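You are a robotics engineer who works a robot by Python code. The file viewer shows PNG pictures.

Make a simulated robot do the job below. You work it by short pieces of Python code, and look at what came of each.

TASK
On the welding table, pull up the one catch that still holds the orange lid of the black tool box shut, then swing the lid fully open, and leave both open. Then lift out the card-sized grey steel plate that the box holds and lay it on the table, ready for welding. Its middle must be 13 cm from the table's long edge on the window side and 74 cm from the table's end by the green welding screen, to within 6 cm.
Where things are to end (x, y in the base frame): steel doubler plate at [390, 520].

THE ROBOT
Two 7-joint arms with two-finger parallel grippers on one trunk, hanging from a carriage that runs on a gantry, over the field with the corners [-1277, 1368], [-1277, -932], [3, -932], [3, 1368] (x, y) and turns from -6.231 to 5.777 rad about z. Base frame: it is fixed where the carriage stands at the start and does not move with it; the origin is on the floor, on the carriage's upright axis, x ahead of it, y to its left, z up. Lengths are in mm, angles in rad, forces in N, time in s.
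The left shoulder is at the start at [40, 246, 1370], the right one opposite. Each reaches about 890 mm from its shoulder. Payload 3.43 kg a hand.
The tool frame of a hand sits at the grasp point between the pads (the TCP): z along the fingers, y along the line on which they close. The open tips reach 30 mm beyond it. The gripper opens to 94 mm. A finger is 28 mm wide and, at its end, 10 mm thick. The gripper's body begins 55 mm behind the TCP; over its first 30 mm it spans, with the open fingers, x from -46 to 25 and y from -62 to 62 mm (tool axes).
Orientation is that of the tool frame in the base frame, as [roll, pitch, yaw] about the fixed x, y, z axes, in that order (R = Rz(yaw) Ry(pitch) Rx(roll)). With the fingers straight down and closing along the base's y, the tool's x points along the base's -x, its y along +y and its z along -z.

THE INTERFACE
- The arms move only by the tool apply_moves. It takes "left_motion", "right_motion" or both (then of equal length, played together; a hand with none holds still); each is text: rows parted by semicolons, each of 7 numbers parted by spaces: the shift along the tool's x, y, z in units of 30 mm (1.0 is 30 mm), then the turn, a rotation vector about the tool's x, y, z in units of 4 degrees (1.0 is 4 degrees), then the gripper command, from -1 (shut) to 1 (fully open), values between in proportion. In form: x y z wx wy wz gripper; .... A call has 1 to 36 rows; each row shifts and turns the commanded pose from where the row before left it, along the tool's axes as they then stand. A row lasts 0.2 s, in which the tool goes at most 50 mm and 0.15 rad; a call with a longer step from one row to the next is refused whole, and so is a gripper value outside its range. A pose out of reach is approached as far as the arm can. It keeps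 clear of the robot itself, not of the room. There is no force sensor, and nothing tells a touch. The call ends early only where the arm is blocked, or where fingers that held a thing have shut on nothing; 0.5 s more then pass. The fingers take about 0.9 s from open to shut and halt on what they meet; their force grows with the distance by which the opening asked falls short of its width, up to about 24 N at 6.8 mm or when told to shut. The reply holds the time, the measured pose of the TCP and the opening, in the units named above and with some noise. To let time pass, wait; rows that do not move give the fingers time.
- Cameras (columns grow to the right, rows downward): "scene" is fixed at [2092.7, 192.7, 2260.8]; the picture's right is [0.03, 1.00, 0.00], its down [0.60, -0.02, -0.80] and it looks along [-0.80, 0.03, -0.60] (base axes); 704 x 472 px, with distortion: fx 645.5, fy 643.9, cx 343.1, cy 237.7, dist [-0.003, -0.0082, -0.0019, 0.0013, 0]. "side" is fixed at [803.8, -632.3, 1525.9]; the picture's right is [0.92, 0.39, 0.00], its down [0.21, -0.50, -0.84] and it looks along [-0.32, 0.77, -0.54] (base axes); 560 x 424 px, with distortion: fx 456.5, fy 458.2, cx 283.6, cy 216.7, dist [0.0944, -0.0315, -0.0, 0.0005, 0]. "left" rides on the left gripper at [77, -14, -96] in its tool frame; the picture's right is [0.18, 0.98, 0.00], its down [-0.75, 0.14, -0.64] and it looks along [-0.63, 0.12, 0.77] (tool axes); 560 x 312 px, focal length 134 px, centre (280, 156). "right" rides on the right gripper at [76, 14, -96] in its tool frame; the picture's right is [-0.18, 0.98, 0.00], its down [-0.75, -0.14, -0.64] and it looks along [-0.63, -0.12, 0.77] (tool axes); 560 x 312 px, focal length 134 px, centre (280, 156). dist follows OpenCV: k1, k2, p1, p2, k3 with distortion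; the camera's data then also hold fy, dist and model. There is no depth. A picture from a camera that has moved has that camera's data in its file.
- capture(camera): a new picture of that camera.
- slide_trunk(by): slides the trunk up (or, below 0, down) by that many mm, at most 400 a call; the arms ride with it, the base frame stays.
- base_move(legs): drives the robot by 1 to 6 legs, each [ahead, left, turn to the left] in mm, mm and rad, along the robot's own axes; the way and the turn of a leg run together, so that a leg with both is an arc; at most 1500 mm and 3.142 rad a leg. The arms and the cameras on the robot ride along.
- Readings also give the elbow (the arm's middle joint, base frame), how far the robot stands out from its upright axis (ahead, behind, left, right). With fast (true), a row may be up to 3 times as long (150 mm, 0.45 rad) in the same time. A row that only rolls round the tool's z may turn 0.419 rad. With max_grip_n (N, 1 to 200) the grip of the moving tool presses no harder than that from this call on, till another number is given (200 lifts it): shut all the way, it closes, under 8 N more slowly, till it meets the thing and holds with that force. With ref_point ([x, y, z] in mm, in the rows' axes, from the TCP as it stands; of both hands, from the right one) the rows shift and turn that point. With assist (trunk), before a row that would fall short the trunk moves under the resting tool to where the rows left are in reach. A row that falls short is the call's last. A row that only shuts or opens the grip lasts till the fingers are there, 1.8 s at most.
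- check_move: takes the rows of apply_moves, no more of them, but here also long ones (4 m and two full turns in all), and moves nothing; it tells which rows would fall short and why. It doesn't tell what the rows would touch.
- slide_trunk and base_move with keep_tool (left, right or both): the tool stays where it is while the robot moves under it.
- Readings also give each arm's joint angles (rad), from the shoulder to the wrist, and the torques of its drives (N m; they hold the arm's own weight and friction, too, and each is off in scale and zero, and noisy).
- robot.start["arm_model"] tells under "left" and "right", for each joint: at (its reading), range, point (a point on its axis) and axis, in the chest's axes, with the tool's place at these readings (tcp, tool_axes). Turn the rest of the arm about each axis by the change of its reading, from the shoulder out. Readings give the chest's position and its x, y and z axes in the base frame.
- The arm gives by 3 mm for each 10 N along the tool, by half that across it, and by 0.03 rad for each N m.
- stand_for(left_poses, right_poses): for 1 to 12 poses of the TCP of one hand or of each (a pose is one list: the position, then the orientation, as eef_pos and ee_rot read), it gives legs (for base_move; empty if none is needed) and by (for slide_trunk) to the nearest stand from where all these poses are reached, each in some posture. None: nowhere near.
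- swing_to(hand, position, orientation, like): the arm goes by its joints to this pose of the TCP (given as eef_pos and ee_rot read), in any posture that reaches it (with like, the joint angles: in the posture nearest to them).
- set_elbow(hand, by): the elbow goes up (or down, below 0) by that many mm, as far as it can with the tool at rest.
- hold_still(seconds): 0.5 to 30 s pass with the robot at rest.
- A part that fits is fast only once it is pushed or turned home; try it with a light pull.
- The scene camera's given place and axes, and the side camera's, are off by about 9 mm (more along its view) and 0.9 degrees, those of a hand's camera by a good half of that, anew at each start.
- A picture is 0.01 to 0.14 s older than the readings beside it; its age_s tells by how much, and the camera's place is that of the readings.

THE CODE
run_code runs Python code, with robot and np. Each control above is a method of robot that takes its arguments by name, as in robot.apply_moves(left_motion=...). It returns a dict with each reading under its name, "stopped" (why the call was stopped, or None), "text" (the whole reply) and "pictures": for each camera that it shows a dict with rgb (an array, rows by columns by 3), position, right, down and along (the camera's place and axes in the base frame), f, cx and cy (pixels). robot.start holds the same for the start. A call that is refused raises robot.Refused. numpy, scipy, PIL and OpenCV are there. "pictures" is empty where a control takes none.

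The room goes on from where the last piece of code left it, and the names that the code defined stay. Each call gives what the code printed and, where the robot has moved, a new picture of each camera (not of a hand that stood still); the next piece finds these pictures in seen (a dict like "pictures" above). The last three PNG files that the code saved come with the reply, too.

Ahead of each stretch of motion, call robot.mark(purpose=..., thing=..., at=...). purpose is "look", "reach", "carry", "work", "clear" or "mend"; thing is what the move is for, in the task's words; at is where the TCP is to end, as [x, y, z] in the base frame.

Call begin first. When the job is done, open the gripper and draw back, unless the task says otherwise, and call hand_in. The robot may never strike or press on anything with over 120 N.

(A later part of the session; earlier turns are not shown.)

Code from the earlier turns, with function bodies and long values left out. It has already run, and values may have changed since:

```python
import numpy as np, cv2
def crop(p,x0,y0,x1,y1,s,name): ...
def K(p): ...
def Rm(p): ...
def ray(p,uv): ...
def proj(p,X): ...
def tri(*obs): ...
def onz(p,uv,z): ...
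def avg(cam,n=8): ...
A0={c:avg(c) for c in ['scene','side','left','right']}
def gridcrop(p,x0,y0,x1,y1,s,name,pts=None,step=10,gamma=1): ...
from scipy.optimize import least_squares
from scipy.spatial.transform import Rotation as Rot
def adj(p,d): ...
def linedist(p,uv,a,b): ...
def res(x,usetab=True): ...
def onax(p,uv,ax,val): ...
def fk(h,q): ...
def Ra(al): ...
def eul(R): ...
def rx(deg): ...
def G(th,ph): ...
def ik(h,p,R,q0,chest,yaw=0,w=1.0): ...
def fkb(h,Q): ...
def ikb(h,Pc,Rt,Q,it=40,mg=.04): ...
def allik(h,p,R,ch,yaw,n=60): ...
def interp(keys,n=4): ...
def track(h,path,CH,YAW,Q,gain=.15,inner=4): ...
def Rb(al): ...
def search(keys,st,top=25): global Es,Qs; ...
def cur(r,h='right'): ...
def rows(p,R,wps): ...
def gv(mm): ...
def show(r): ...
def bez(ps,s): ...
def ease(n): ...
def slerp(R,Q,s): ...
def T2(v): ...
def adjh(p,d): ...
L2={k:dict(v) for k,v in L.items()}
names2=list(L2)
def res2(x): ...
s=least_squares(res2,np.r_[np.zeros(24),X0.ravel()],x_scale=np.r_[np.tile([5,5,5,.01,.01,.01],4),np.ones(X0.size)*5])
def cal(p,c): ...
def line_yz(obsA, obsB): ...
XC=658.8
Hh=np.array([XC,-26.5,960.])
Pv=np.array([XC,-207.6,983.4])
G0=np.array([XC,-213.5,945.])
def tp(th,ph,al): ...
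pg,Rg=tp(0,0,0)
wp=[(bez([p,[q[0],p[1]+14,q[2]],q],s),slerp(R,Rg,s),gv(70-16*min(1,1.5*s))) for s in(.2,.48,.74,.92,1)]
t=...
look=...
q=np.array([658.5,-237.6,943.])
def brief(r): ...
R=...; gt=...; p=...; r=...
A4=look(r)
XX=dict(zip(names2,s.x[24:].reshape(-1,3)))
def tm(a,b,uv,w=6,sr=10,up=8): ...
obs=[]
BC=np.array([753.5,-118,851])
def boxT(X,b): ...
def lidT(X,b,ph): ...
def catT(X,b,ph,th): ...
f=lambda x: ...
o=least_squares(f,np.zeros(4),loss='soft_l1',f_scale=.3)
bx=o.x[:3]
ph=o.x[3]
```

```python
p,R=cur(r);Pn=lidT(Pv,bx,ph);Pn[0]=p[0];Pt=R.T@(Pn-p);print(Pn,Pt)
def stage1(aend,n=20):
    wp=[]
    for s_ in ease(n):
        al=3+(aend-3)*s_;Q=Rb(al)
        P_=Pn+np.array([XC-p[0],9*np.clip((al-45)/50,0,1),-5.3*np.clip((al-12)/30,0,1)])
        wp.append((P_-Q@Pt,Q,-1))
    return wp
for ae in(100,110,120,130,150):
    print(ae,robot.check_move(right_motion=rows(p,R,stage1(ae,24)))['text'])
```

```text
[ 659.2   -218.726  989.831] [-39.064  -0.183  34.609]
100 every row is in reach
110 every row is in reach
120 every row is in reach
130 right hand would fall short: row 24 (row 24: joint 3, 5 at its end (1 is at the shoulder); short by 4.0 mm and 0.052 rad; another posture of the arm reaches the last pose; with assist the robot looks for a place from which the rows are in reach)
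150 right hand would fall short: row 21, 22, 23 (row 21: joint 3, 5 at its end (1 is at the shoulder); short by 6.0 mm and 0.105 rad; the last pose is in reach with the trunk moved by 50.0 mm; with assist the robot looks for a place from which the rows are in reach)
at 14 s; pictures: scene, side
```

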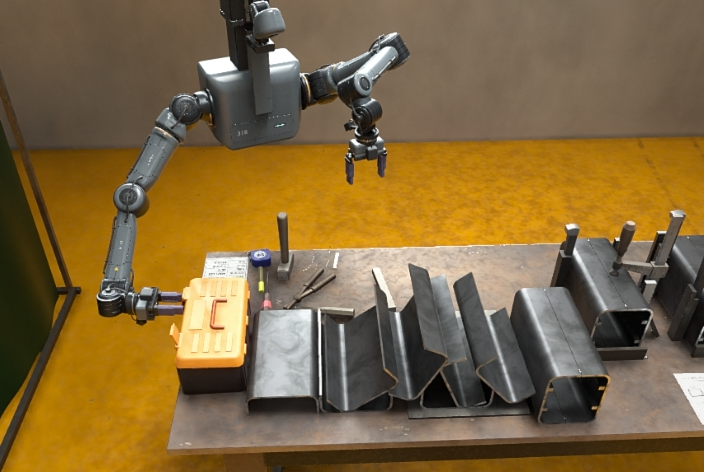

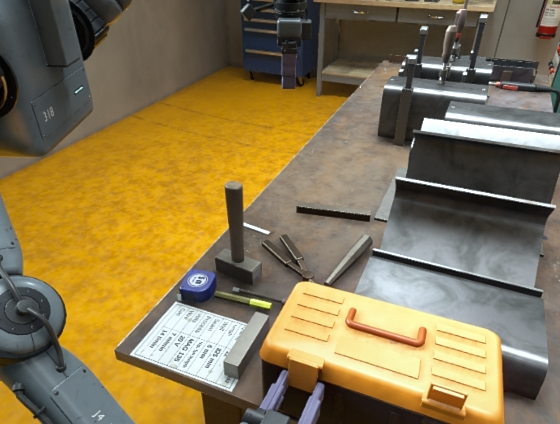

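```python
def s1(al):
    Q=Rb(al);P_=Pn+np.array([0,2*np.clip((al-3)/25,0,1)+7*np.clip((al-45)/50,0,1),-5.3*np.clip((al-12)/30,0,1)]);return (P_-Q@Pt,Q,-1)
wp=[s1(3+27*s_) for s_ in ease(7)]
r=robot.apply_moves(right_motion=rows(p,R,wp),max_grip_n=24);brief(r);print(wp[-1][0])
A5=look(r);r5=r
def fitbox(A,x0):
    obs=[]
    for n in['h1','h2','lab1','lab2','r1','r2','r3','r4','oc1','oc2']:
        for c in('side','scene'):
            uv,v=tm(A0[c],A[c],L2[n][c],sr=9);d=uv-L2[n][c]
            if v>.88:obs.append((n,c,d))
    f=lambda x:np.concatenate([proj(A[c],lidT(XX[n],x[:3],x[3]))[0]-proj(A[c],XX[n])[0]-d for n,c,d in obs])
    o=least_squares(f,x0,loss='cauchy',f_scale=.5);print('box',o.x,len(obs),np.median(abs(o.fun)));return o.x
b5=fitbox(A5,o.x)
```

```text
None 16.4 [658.5, -267.0, 970.2] al 30.3 ytool [-1.    -0.005 -0.008] 43.5 [1.316, 1.225, -1.881, 1.187, -0.351, 1.021, 0.792] [16.26, 5.01, 9.35, -0.72, 1.08, 1.12, 0.45]
[ 659.017 -266.23   970.125]
box [-3.12  -8.717  1.542  1.516] 19 0.12729573779449765
at 16 s; pictures: scene, right, side, a.png, b.png, c.png
```

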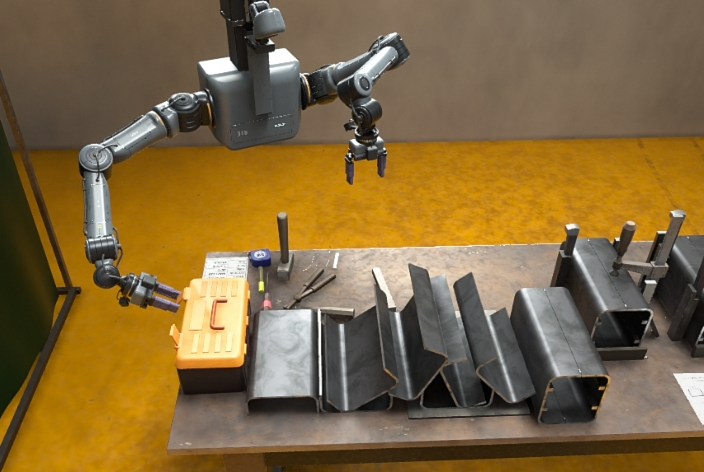

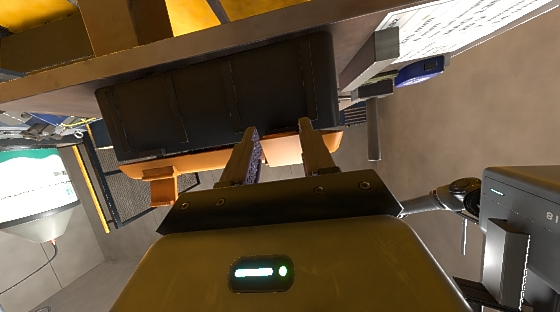

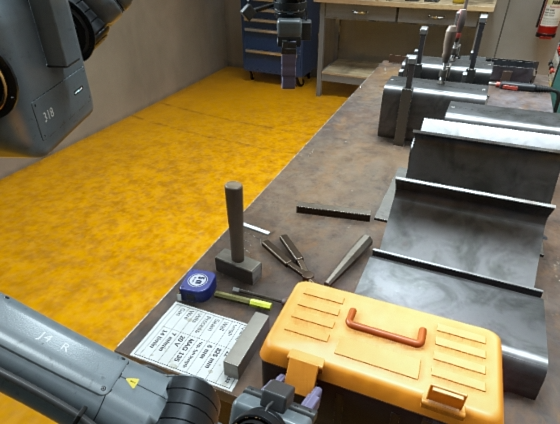

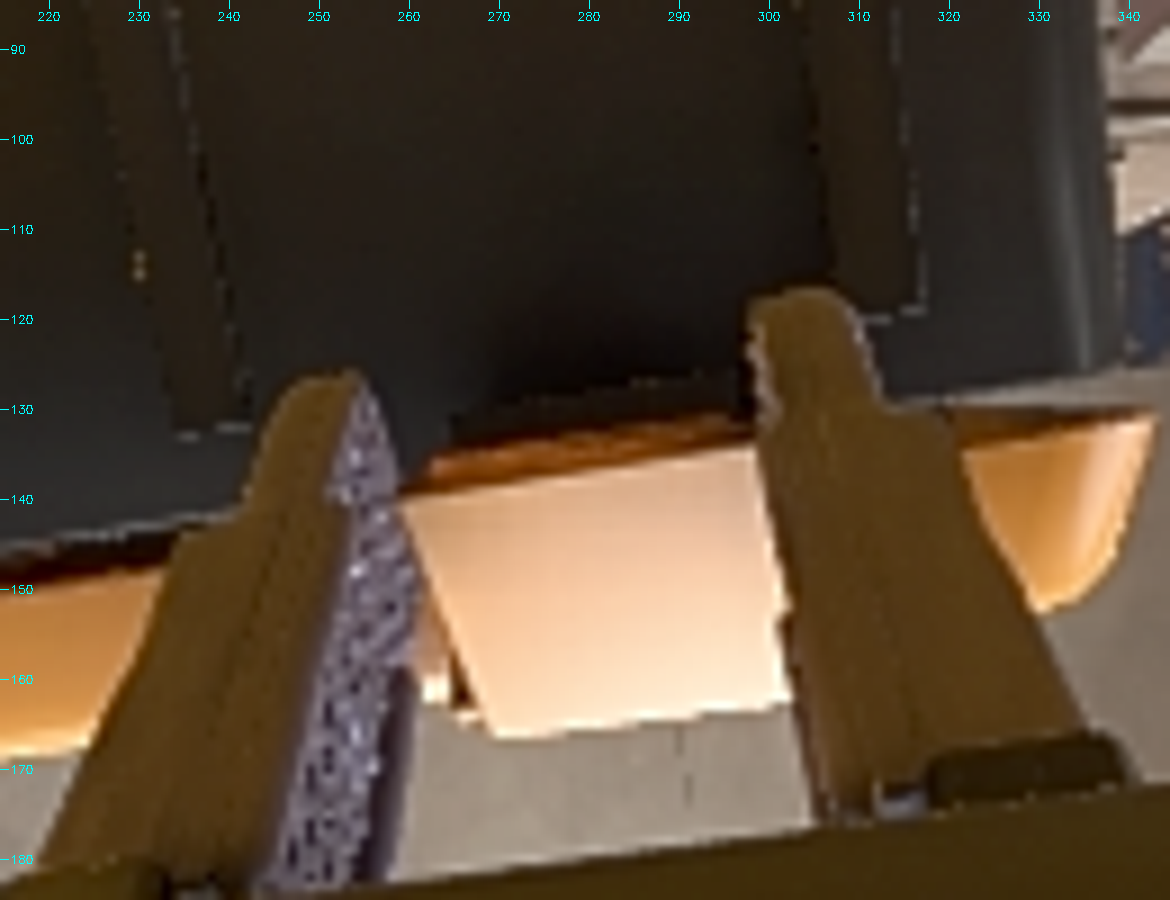

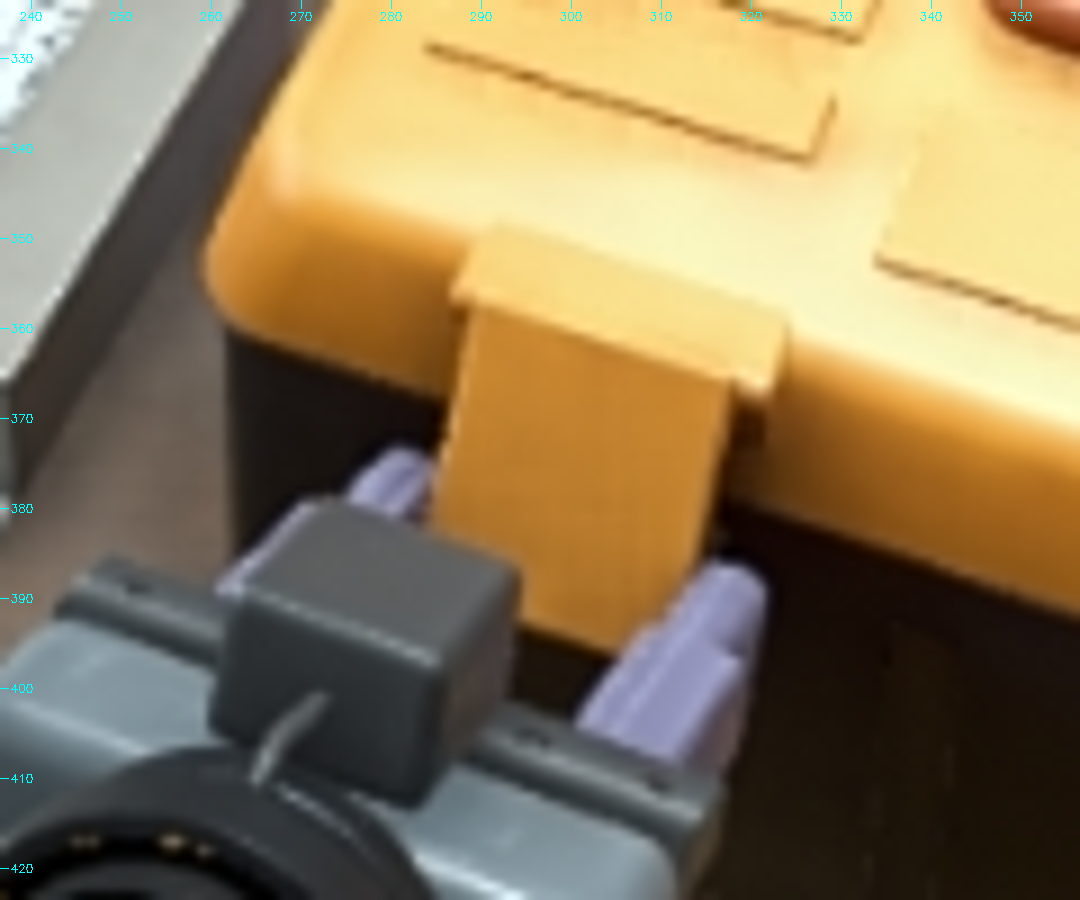

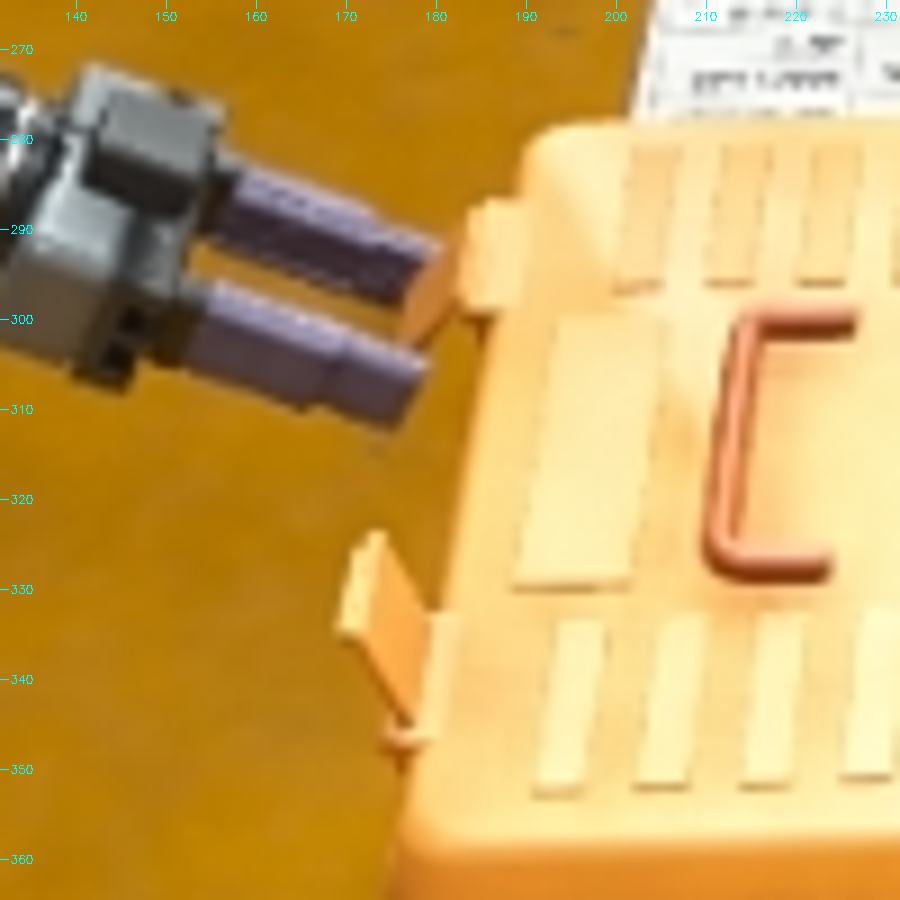

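```python
p,R=cur(r)
wp=[s1(30+85*s_) for s_ in ease(15)]
t=robot.check_move(right_motion=rows(p,R,wp))['text'];print(t)
if 'every row' in t:
    r=robot.apply_moves(right_motion=rows(p,R,wp));brief(r);print(wp[-1][0])
    A6=look(r);r6=r
    b6=fitbox(A6,b5)
```

```text
every row is in reach
None 19.7 [661.9, -232.1, 1034.0] al 115.4 ytool [-1.     0.007  0.013] 43.5 [1.885, 0.525, -2.382, 1.243, -1.438, 0.244, 0.976] [24.04, -2.25, 7.29, -3.08, 0.05, 0.07, -0.29]
[ 659.017 -230.503 1032.406]
box [ 1.875 -0.375  0.079  1.191] 13 0.06697596491856928
at 20 s; pictures: scene, right, side, a.png, b.png, c.png
```

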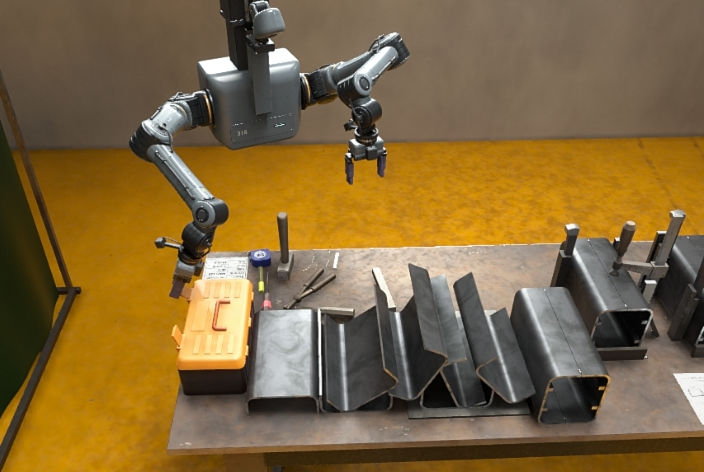

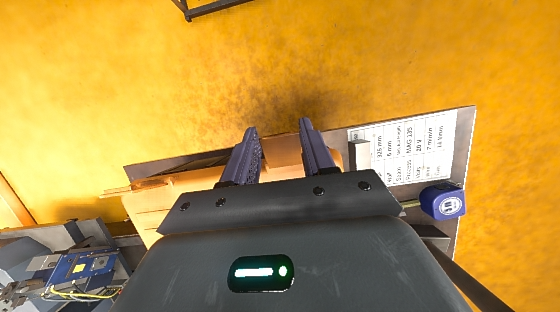

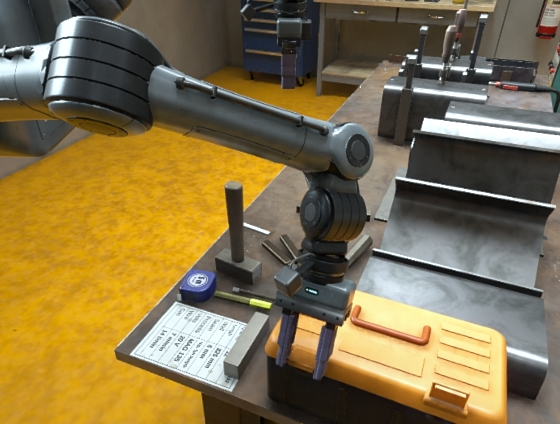

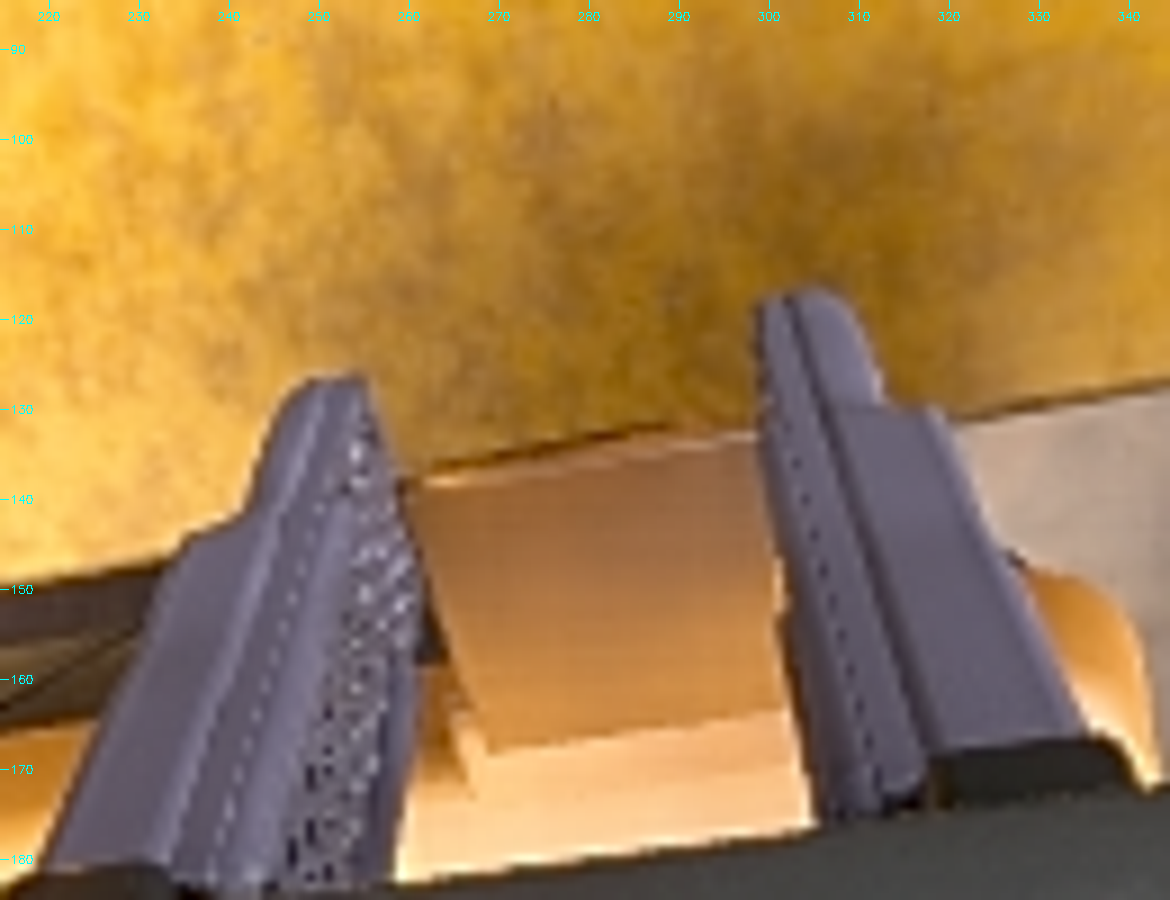

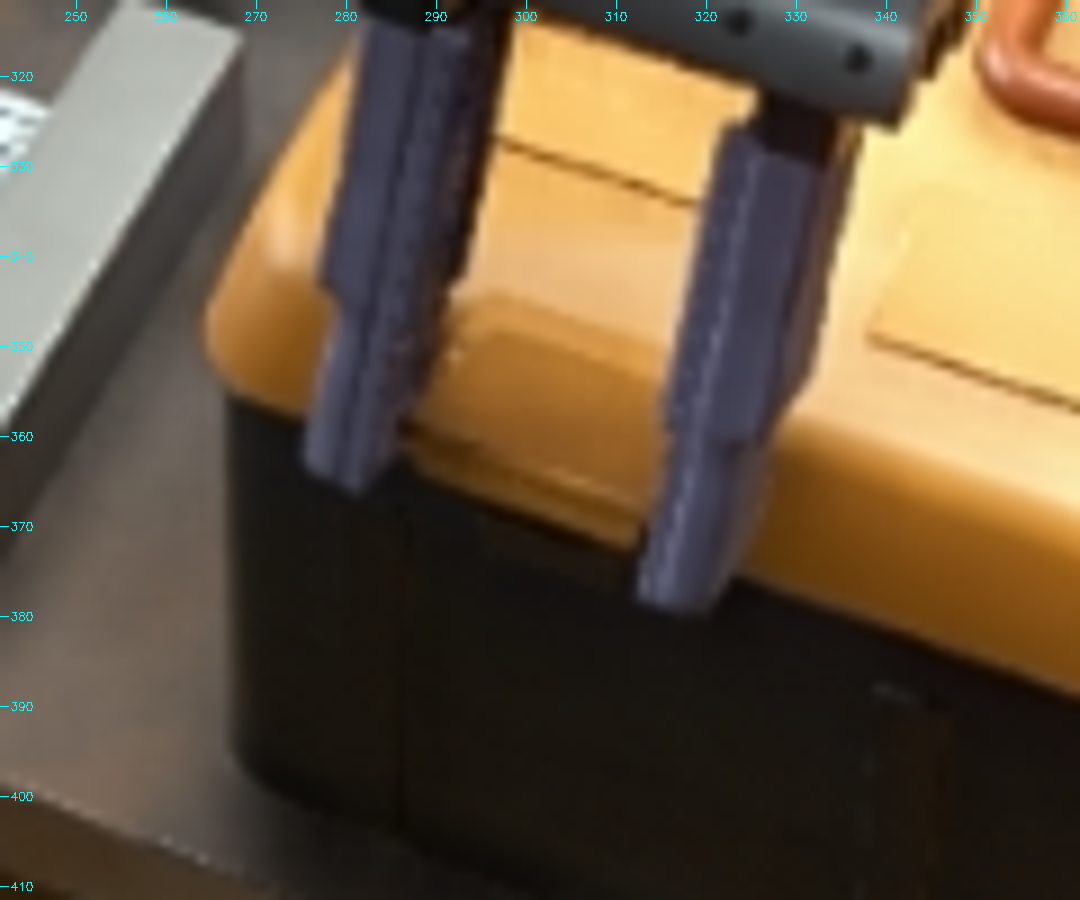

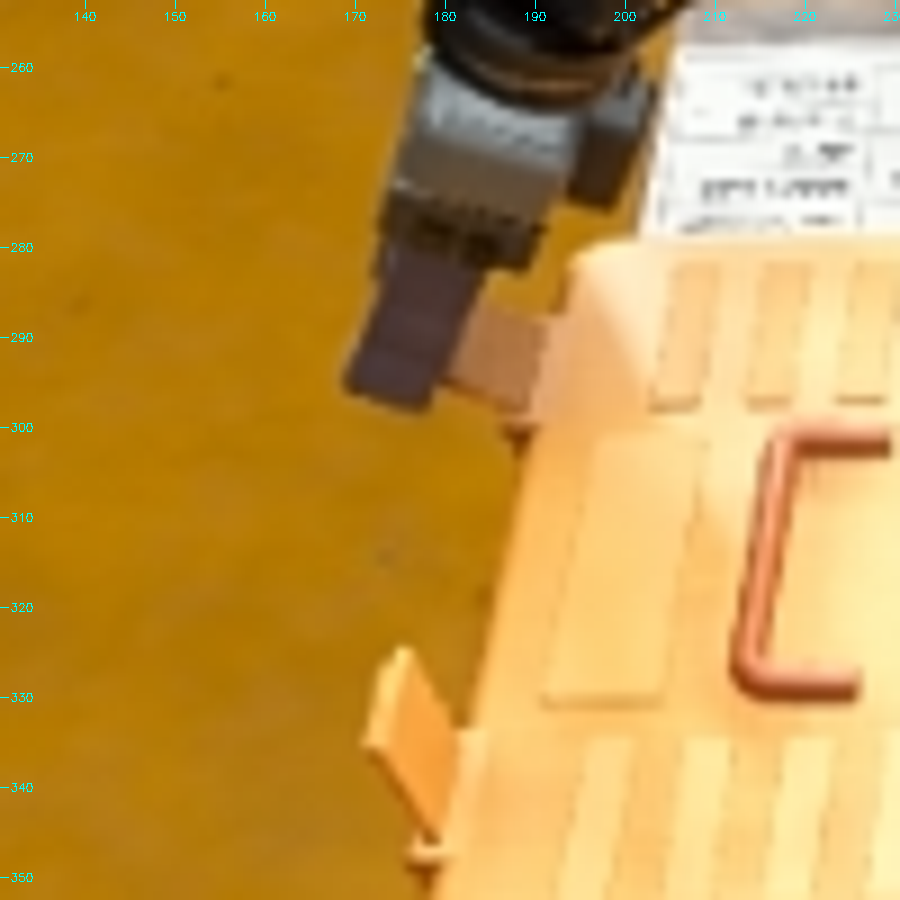

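```python
p,R=cur(r)
XC=661.;Hh[0]=Pv[0]=G0[0]=XC
Pnow=lidT(Pv,b6[:3],b6[3]);print('pivot in tool',R.T@(Pnow-p))
gt=R.T@(catT(G0,b6[:3],b6[3],122.5)-p);gt[1]=0;print(gt)
rest=[(122.5,1.2,115),(143,1,115),(160,1,115),(160,30,115),(160,70,105),(160,115,92)]
print(robot.check_move(right_motion=rows(p,R,[(*tp(*k),-1) for k in interp(rest,5)]))['text'])
for a in (100,105,110):print(a,robot.check_move(right_motion=rows(p,R,[(*tp(*k),-1) for k in interp(rest[:4]+[(160,70,(115+a)/2),(160,115,a)],5)]))['text'])
ks=[(122.5,1.2,115),(126,1.2,115),(132,1.1,115),(138,1,115),(143,1,115)]
r=robot.apply_moves(right_motion=rows(p,R,[(*tp(*k),-1) for k in ks]),max_grip_n=3.5);brief(r);print(tp(*ks[-1])[0])
A7=look(r);r7=r
b7=fitbox(A7,b6)
```

```text
pivot in tool [-42.236  -1.532  31.788]
[-5.091  0.    20.401]
every row is in reach
100 right hand would fall short: row 22, 24, 26 (row 22: joint 3, 5 at its end (1 is at the shoulder); short by 32.0 mm and 0.017 rad; another posture of the arm reaches the last pose; with assist the robot looks for a place from which the rows are in reach)
105 right hand would fall short: row 20, 22, 24, 26 (row 20: joint 3, 5 at its end (1 is at the shoulder); short by 28.0 mm and 0.017 rad; another posture of the arm reaches the last pose; with assist the robot looks for a place from which the rows are in reach)
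110 right hand would fall short: row 19, 21, 23, 25 (row 19: joint 3, 5 at its end (1 is at the shoulder); short by 29.0 mm and 0.0 rad; another posture of the arm reaches the last pose; with assist the robot looks for a place from which the rows are in reach)
None 21.0 [658.3, -219.3, 1041.6] al 114.6 ytool [-1.    -0.    -0.001] 43.8 [1.899, 0.518, -2.363, 1.262, -1.445, 0.243, 0.993] [23.35, -2.02, 7.17, -1.85, -0.04, 0.32, -0.25]
[ 661.    -220.954 1041.732]
box [ 1.599 -0.154  0.017  1.075] 15 0.07073785995181936
at 21 s; pictures: scene, right, side, a.png, b.png, c.png
```

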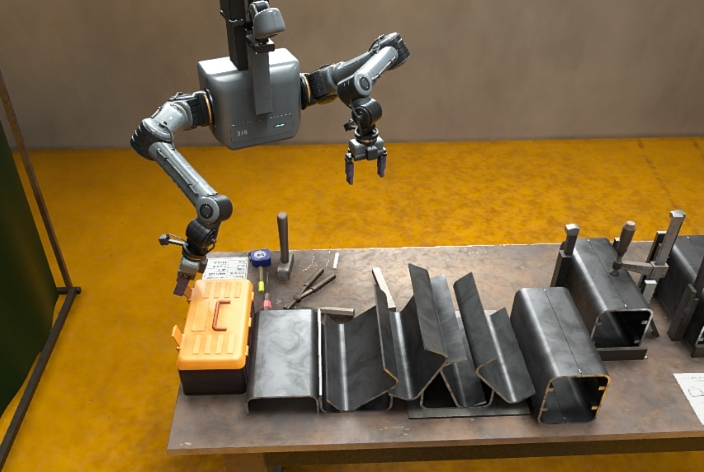

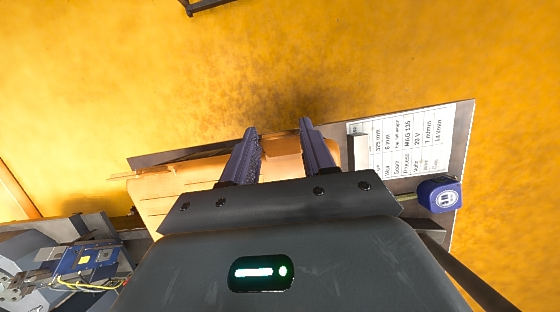

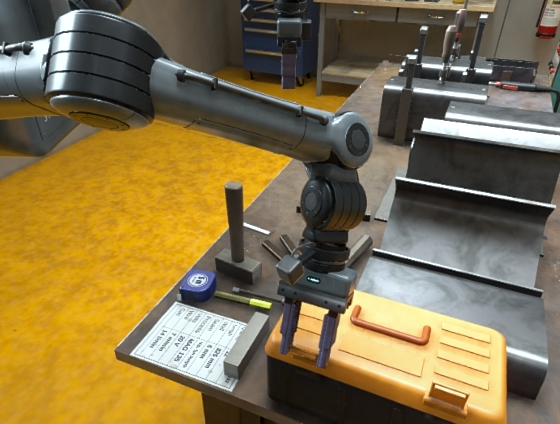

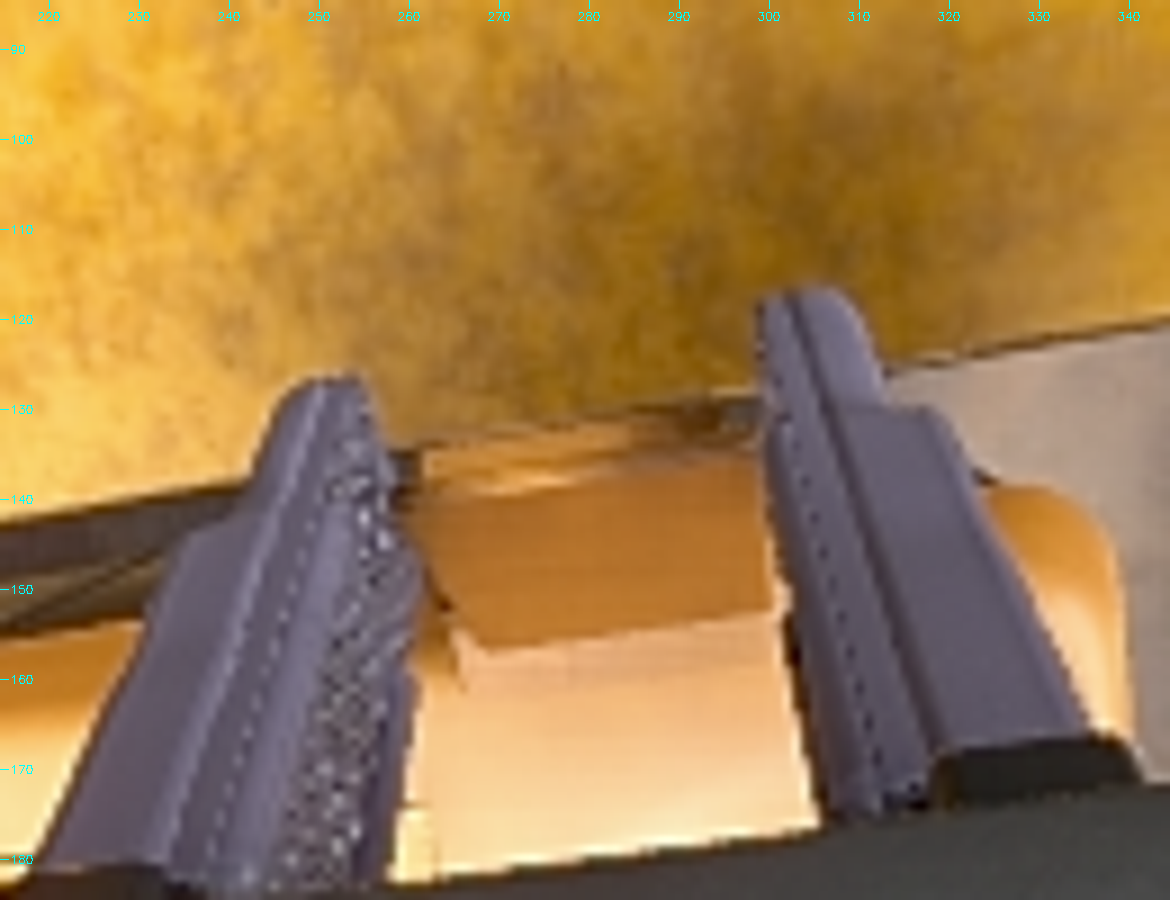

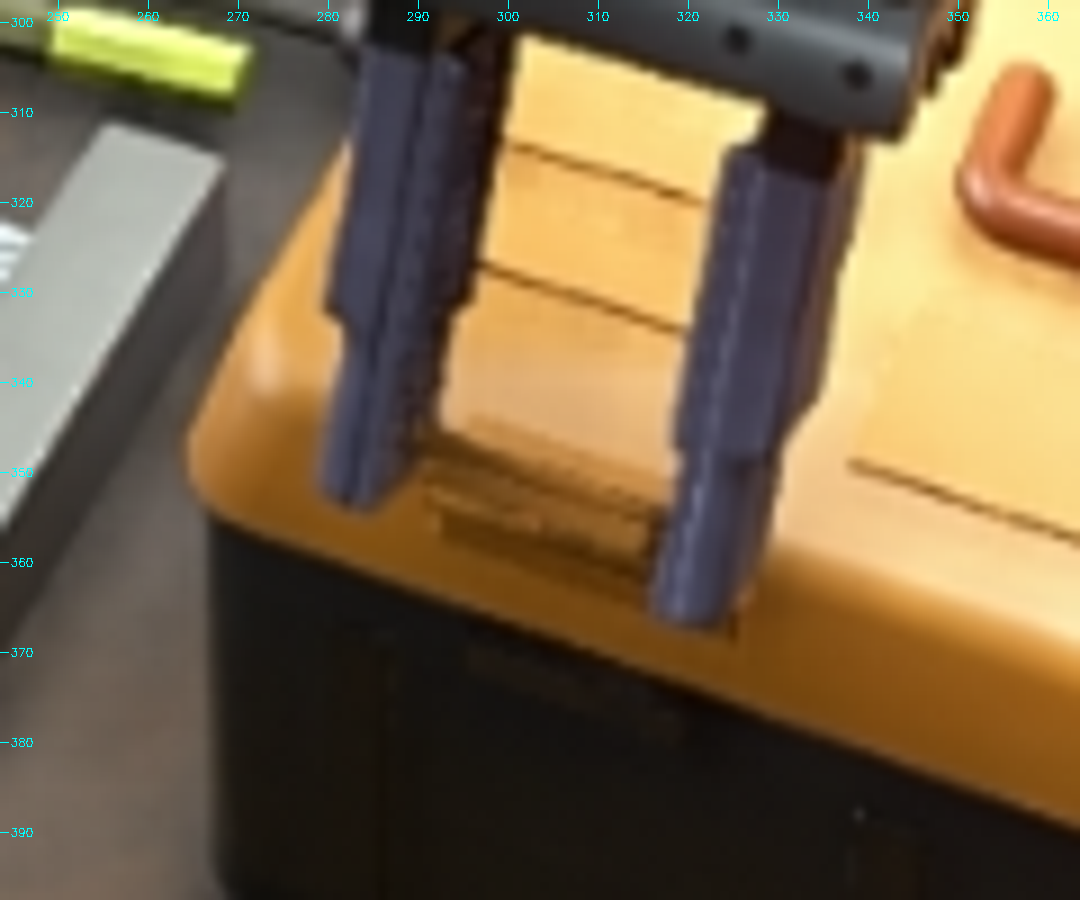

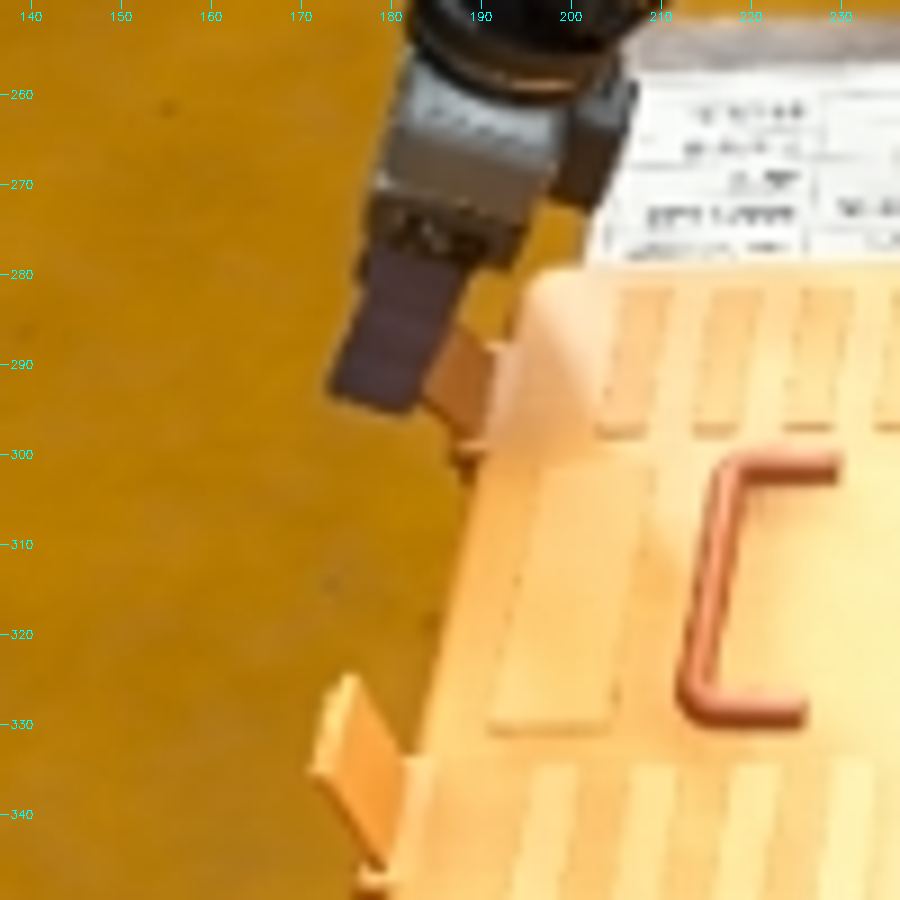

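```python
p,R=cur(r);XC=660.;Hh[0]=Pv[0]=G0[0]=XC
def alf(ph):return float(np.interp(ph,[0,30,70,115],[114.6,111,101,88]))
ks=[(149,1,114.6),(156,.8,114.6),(162,.7,114.6),(164,.7,114.6)]
r=robot.apply_moves(right_motion=rows(p,R,[(*tp(*k),-1) for k in ks]));brief(r);print(tp(*ks[-1])[0])
A8={c:cal(avg(c,4),c) for c in ['scene','side','right']};r8=r;b8=fitbox(A8,b7)
if abs(b8[1])<3 and b8[3]<3:
    p,R=cur(r)
    robot.mark(purpose='work',thing='the orange lid of the tool box',at=[float(v) for v in tp(160,105,alf(105))[0]])
    ks=[(164-4*s_,1+27*s_,alf(1+27*s_)) for s_ in ease(7)]
    r=robot.apply_moves(right_motion=rows(p,R,[(*tp(*k),-1) for k in ks]),max_grip_n=7);brief(r);print(tp(*ks[-1])[0])
A9=look(r);r9=r
```

```text
None 22.1 [660.9, -207.9, 1045.6] al 114.5 ytool [-1.    -0.001  0.005] 43.7 [1.892, 0.49, -2.354, 1.234, -1.456, 0.26, 0.99] [24.39, -1.67, 6.43, -3.77, 0.19, -0.37, -0.21]
[ 660.    -207.879 1044.875]
box [ 2.099 -0.137  0.07   0.47 ] 15 0.0982154184297741
None 23.9 [658.4, -163.1, 1123.6] al 111.2 ytool [-1.     0.     0.001] 44.2 [2.091, 0.358, -2.498, 1.257, -1.412, 0.515, 1.018] [26.26, -0.75, 6.06, -5.04, -0.07, -0.54, -0.15]
[ 660.    -161.584 1123.747]
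at 24 s; pictures: scene, right, side, a.png, b.png, c.png
```

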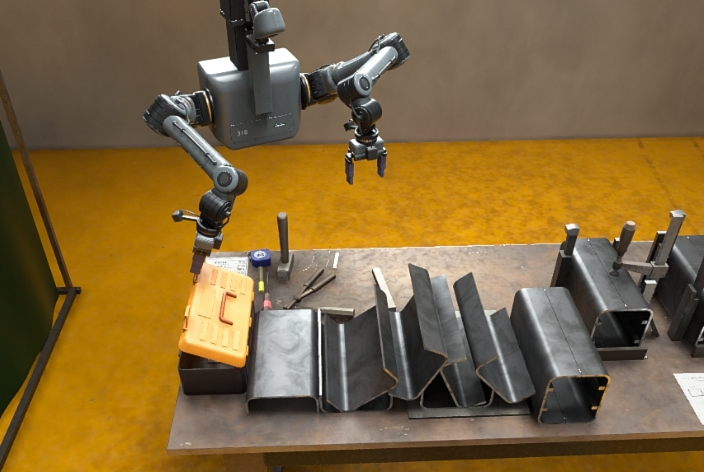

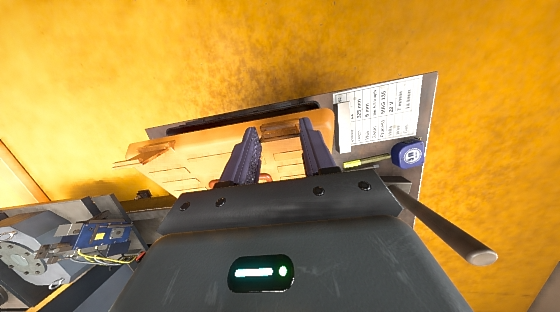

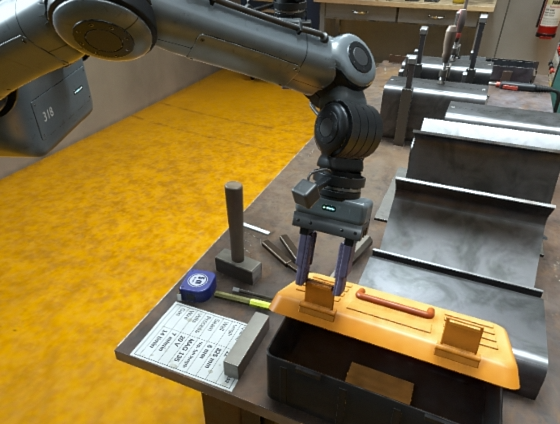

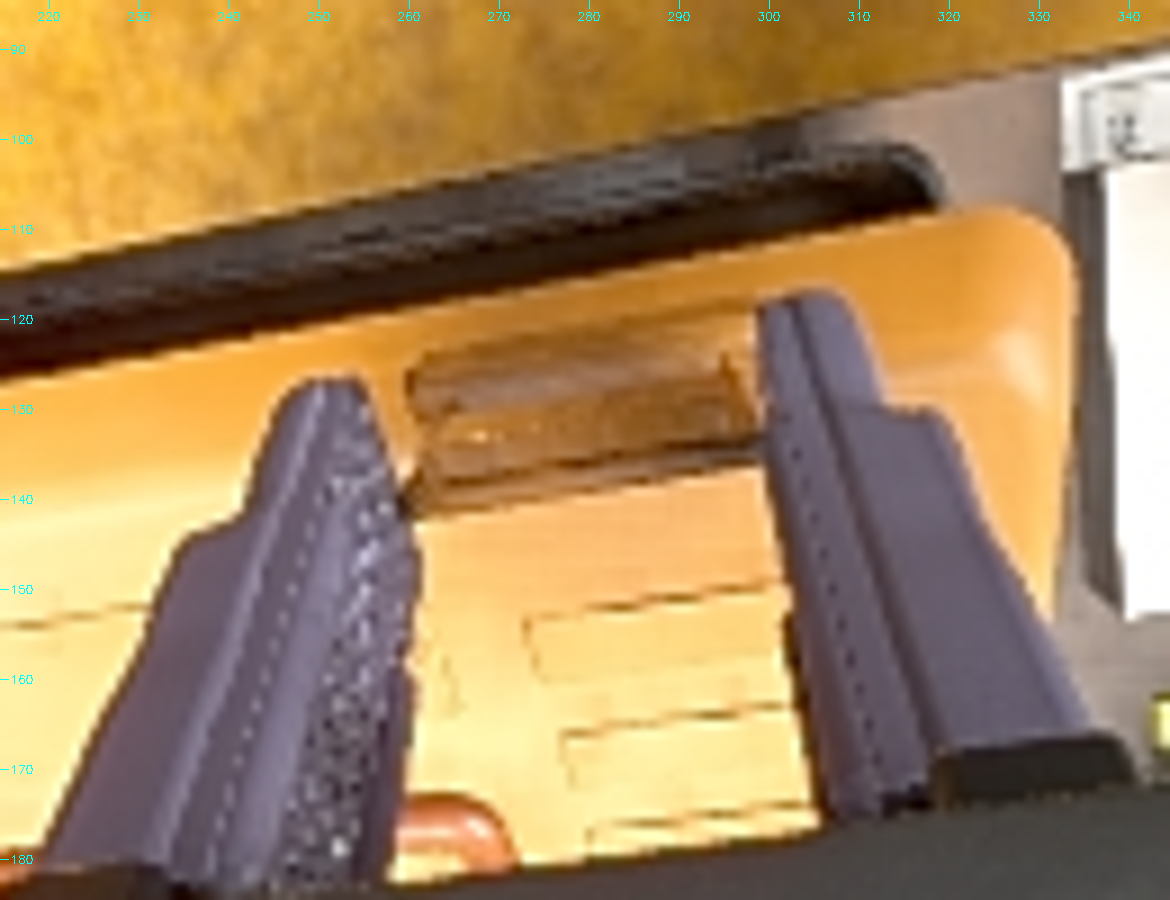

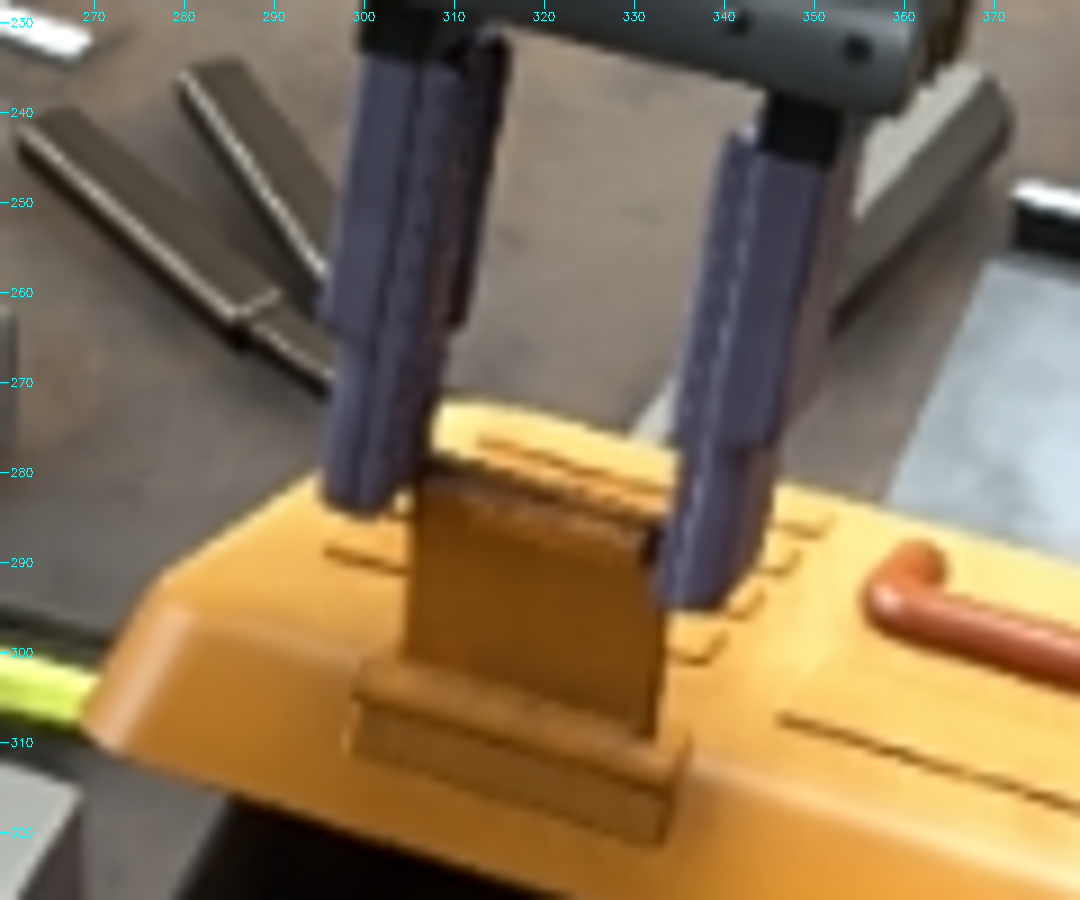

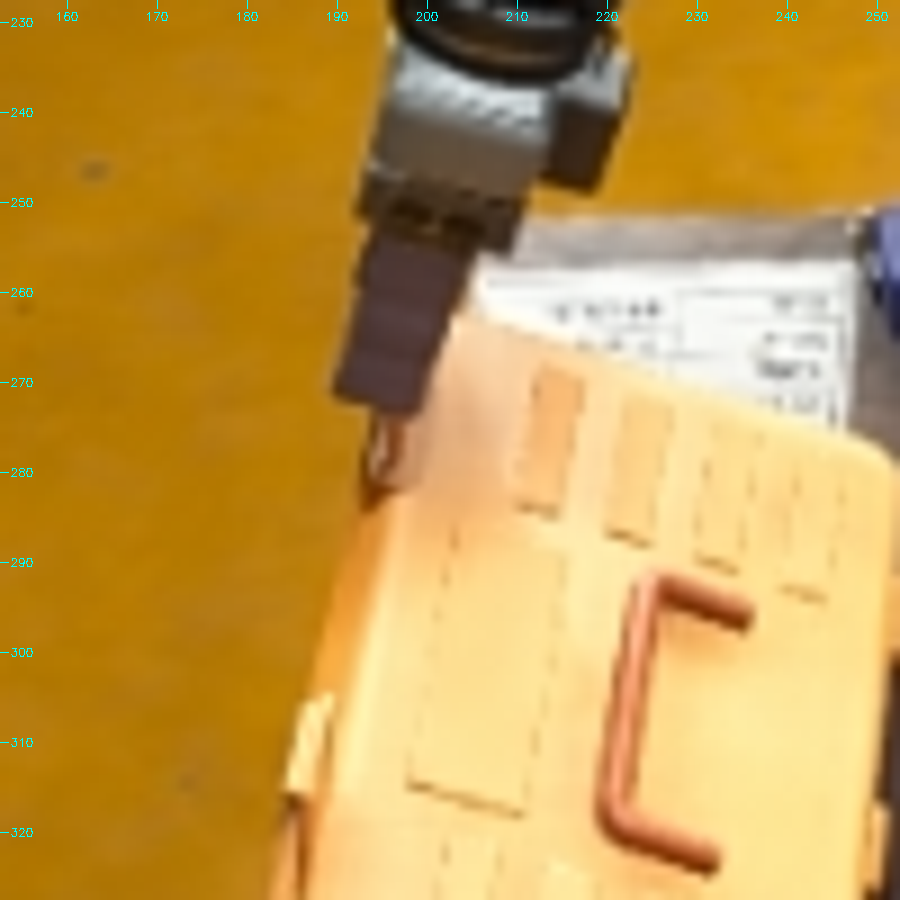

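```python
ob9=[('lab2','scene',(197.8,314.8)),('h1','scene',(225.3,292.2)),('h2','scene',(220.6,318.8)),('lab1','side',(346.1,307.2)),('r1','side',(295.6,288.6)),('r2','side',(337.9,301.1)),('h1','side',(357.9,294.2))]
f=lambda x:np.concatenate([proj(A9[c],lidT(XX[n],[x[0],x[1],0],x[3])+[0,0,x[2]])[0]-uv for n,c,uv in ob9])
o=least_squares(f,[0,0,0,28]);print(o.x,o.fun.round(1))
def boxshift(A):
    print([(tm(A0[c],A[c],uv,w=7,sr=6)[0]-uv).tolist() for c,uv in[('scene',(186,392)),('scene',(243,390)),('side',(270,396))]])
boxshift(A9)
p,R=cur(r)
ks=[(160,28+67*s_,alf(28+67*s_)) for s_ in ease(14)]
m=rows(p,R,[(*tp(*k),-1) for k in ks]);t=robot.check_move(right_motion=m)['text'];print(t)
if 'every row' in t and abs(o.x[1])<4:
    r=robot.apply_moves(right_motion=m);brief(r);print(tp(*ks[-1])[0])
    A10=look(r);r10=r;boxshift(A10)
```

```text
[ 0.568  1.282 -1.048 25.045] [ 0.1 -0.3 -0.3 -0.1  0.6 -0.3 -0.3 -0.1 -0.2  0.  -0.   0.1  0.8  0.3]
[[-0.125, 0.25], [0.0, 0.25], [0.625, 0.0]]
every row is in reach
None 27.2 [661.9, 48.8, 1167.4] al 93.6 ytool [-1.    -0.002 -0.005] 43.9 [2.023, -0.01, -2.468, 0.826, -1.278, 0.897, 1.117] [23.55, 0.85, 4.39, -5.03, 0.2, 0.39, -0.15]
[ 660.      47.477 1163.303]
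[[0.125, 0.5], [-0.125, 1.25], [2.375, -0.75]]
at 27 s; pictures: scene, right, side, a.png, b.png, c.png
```

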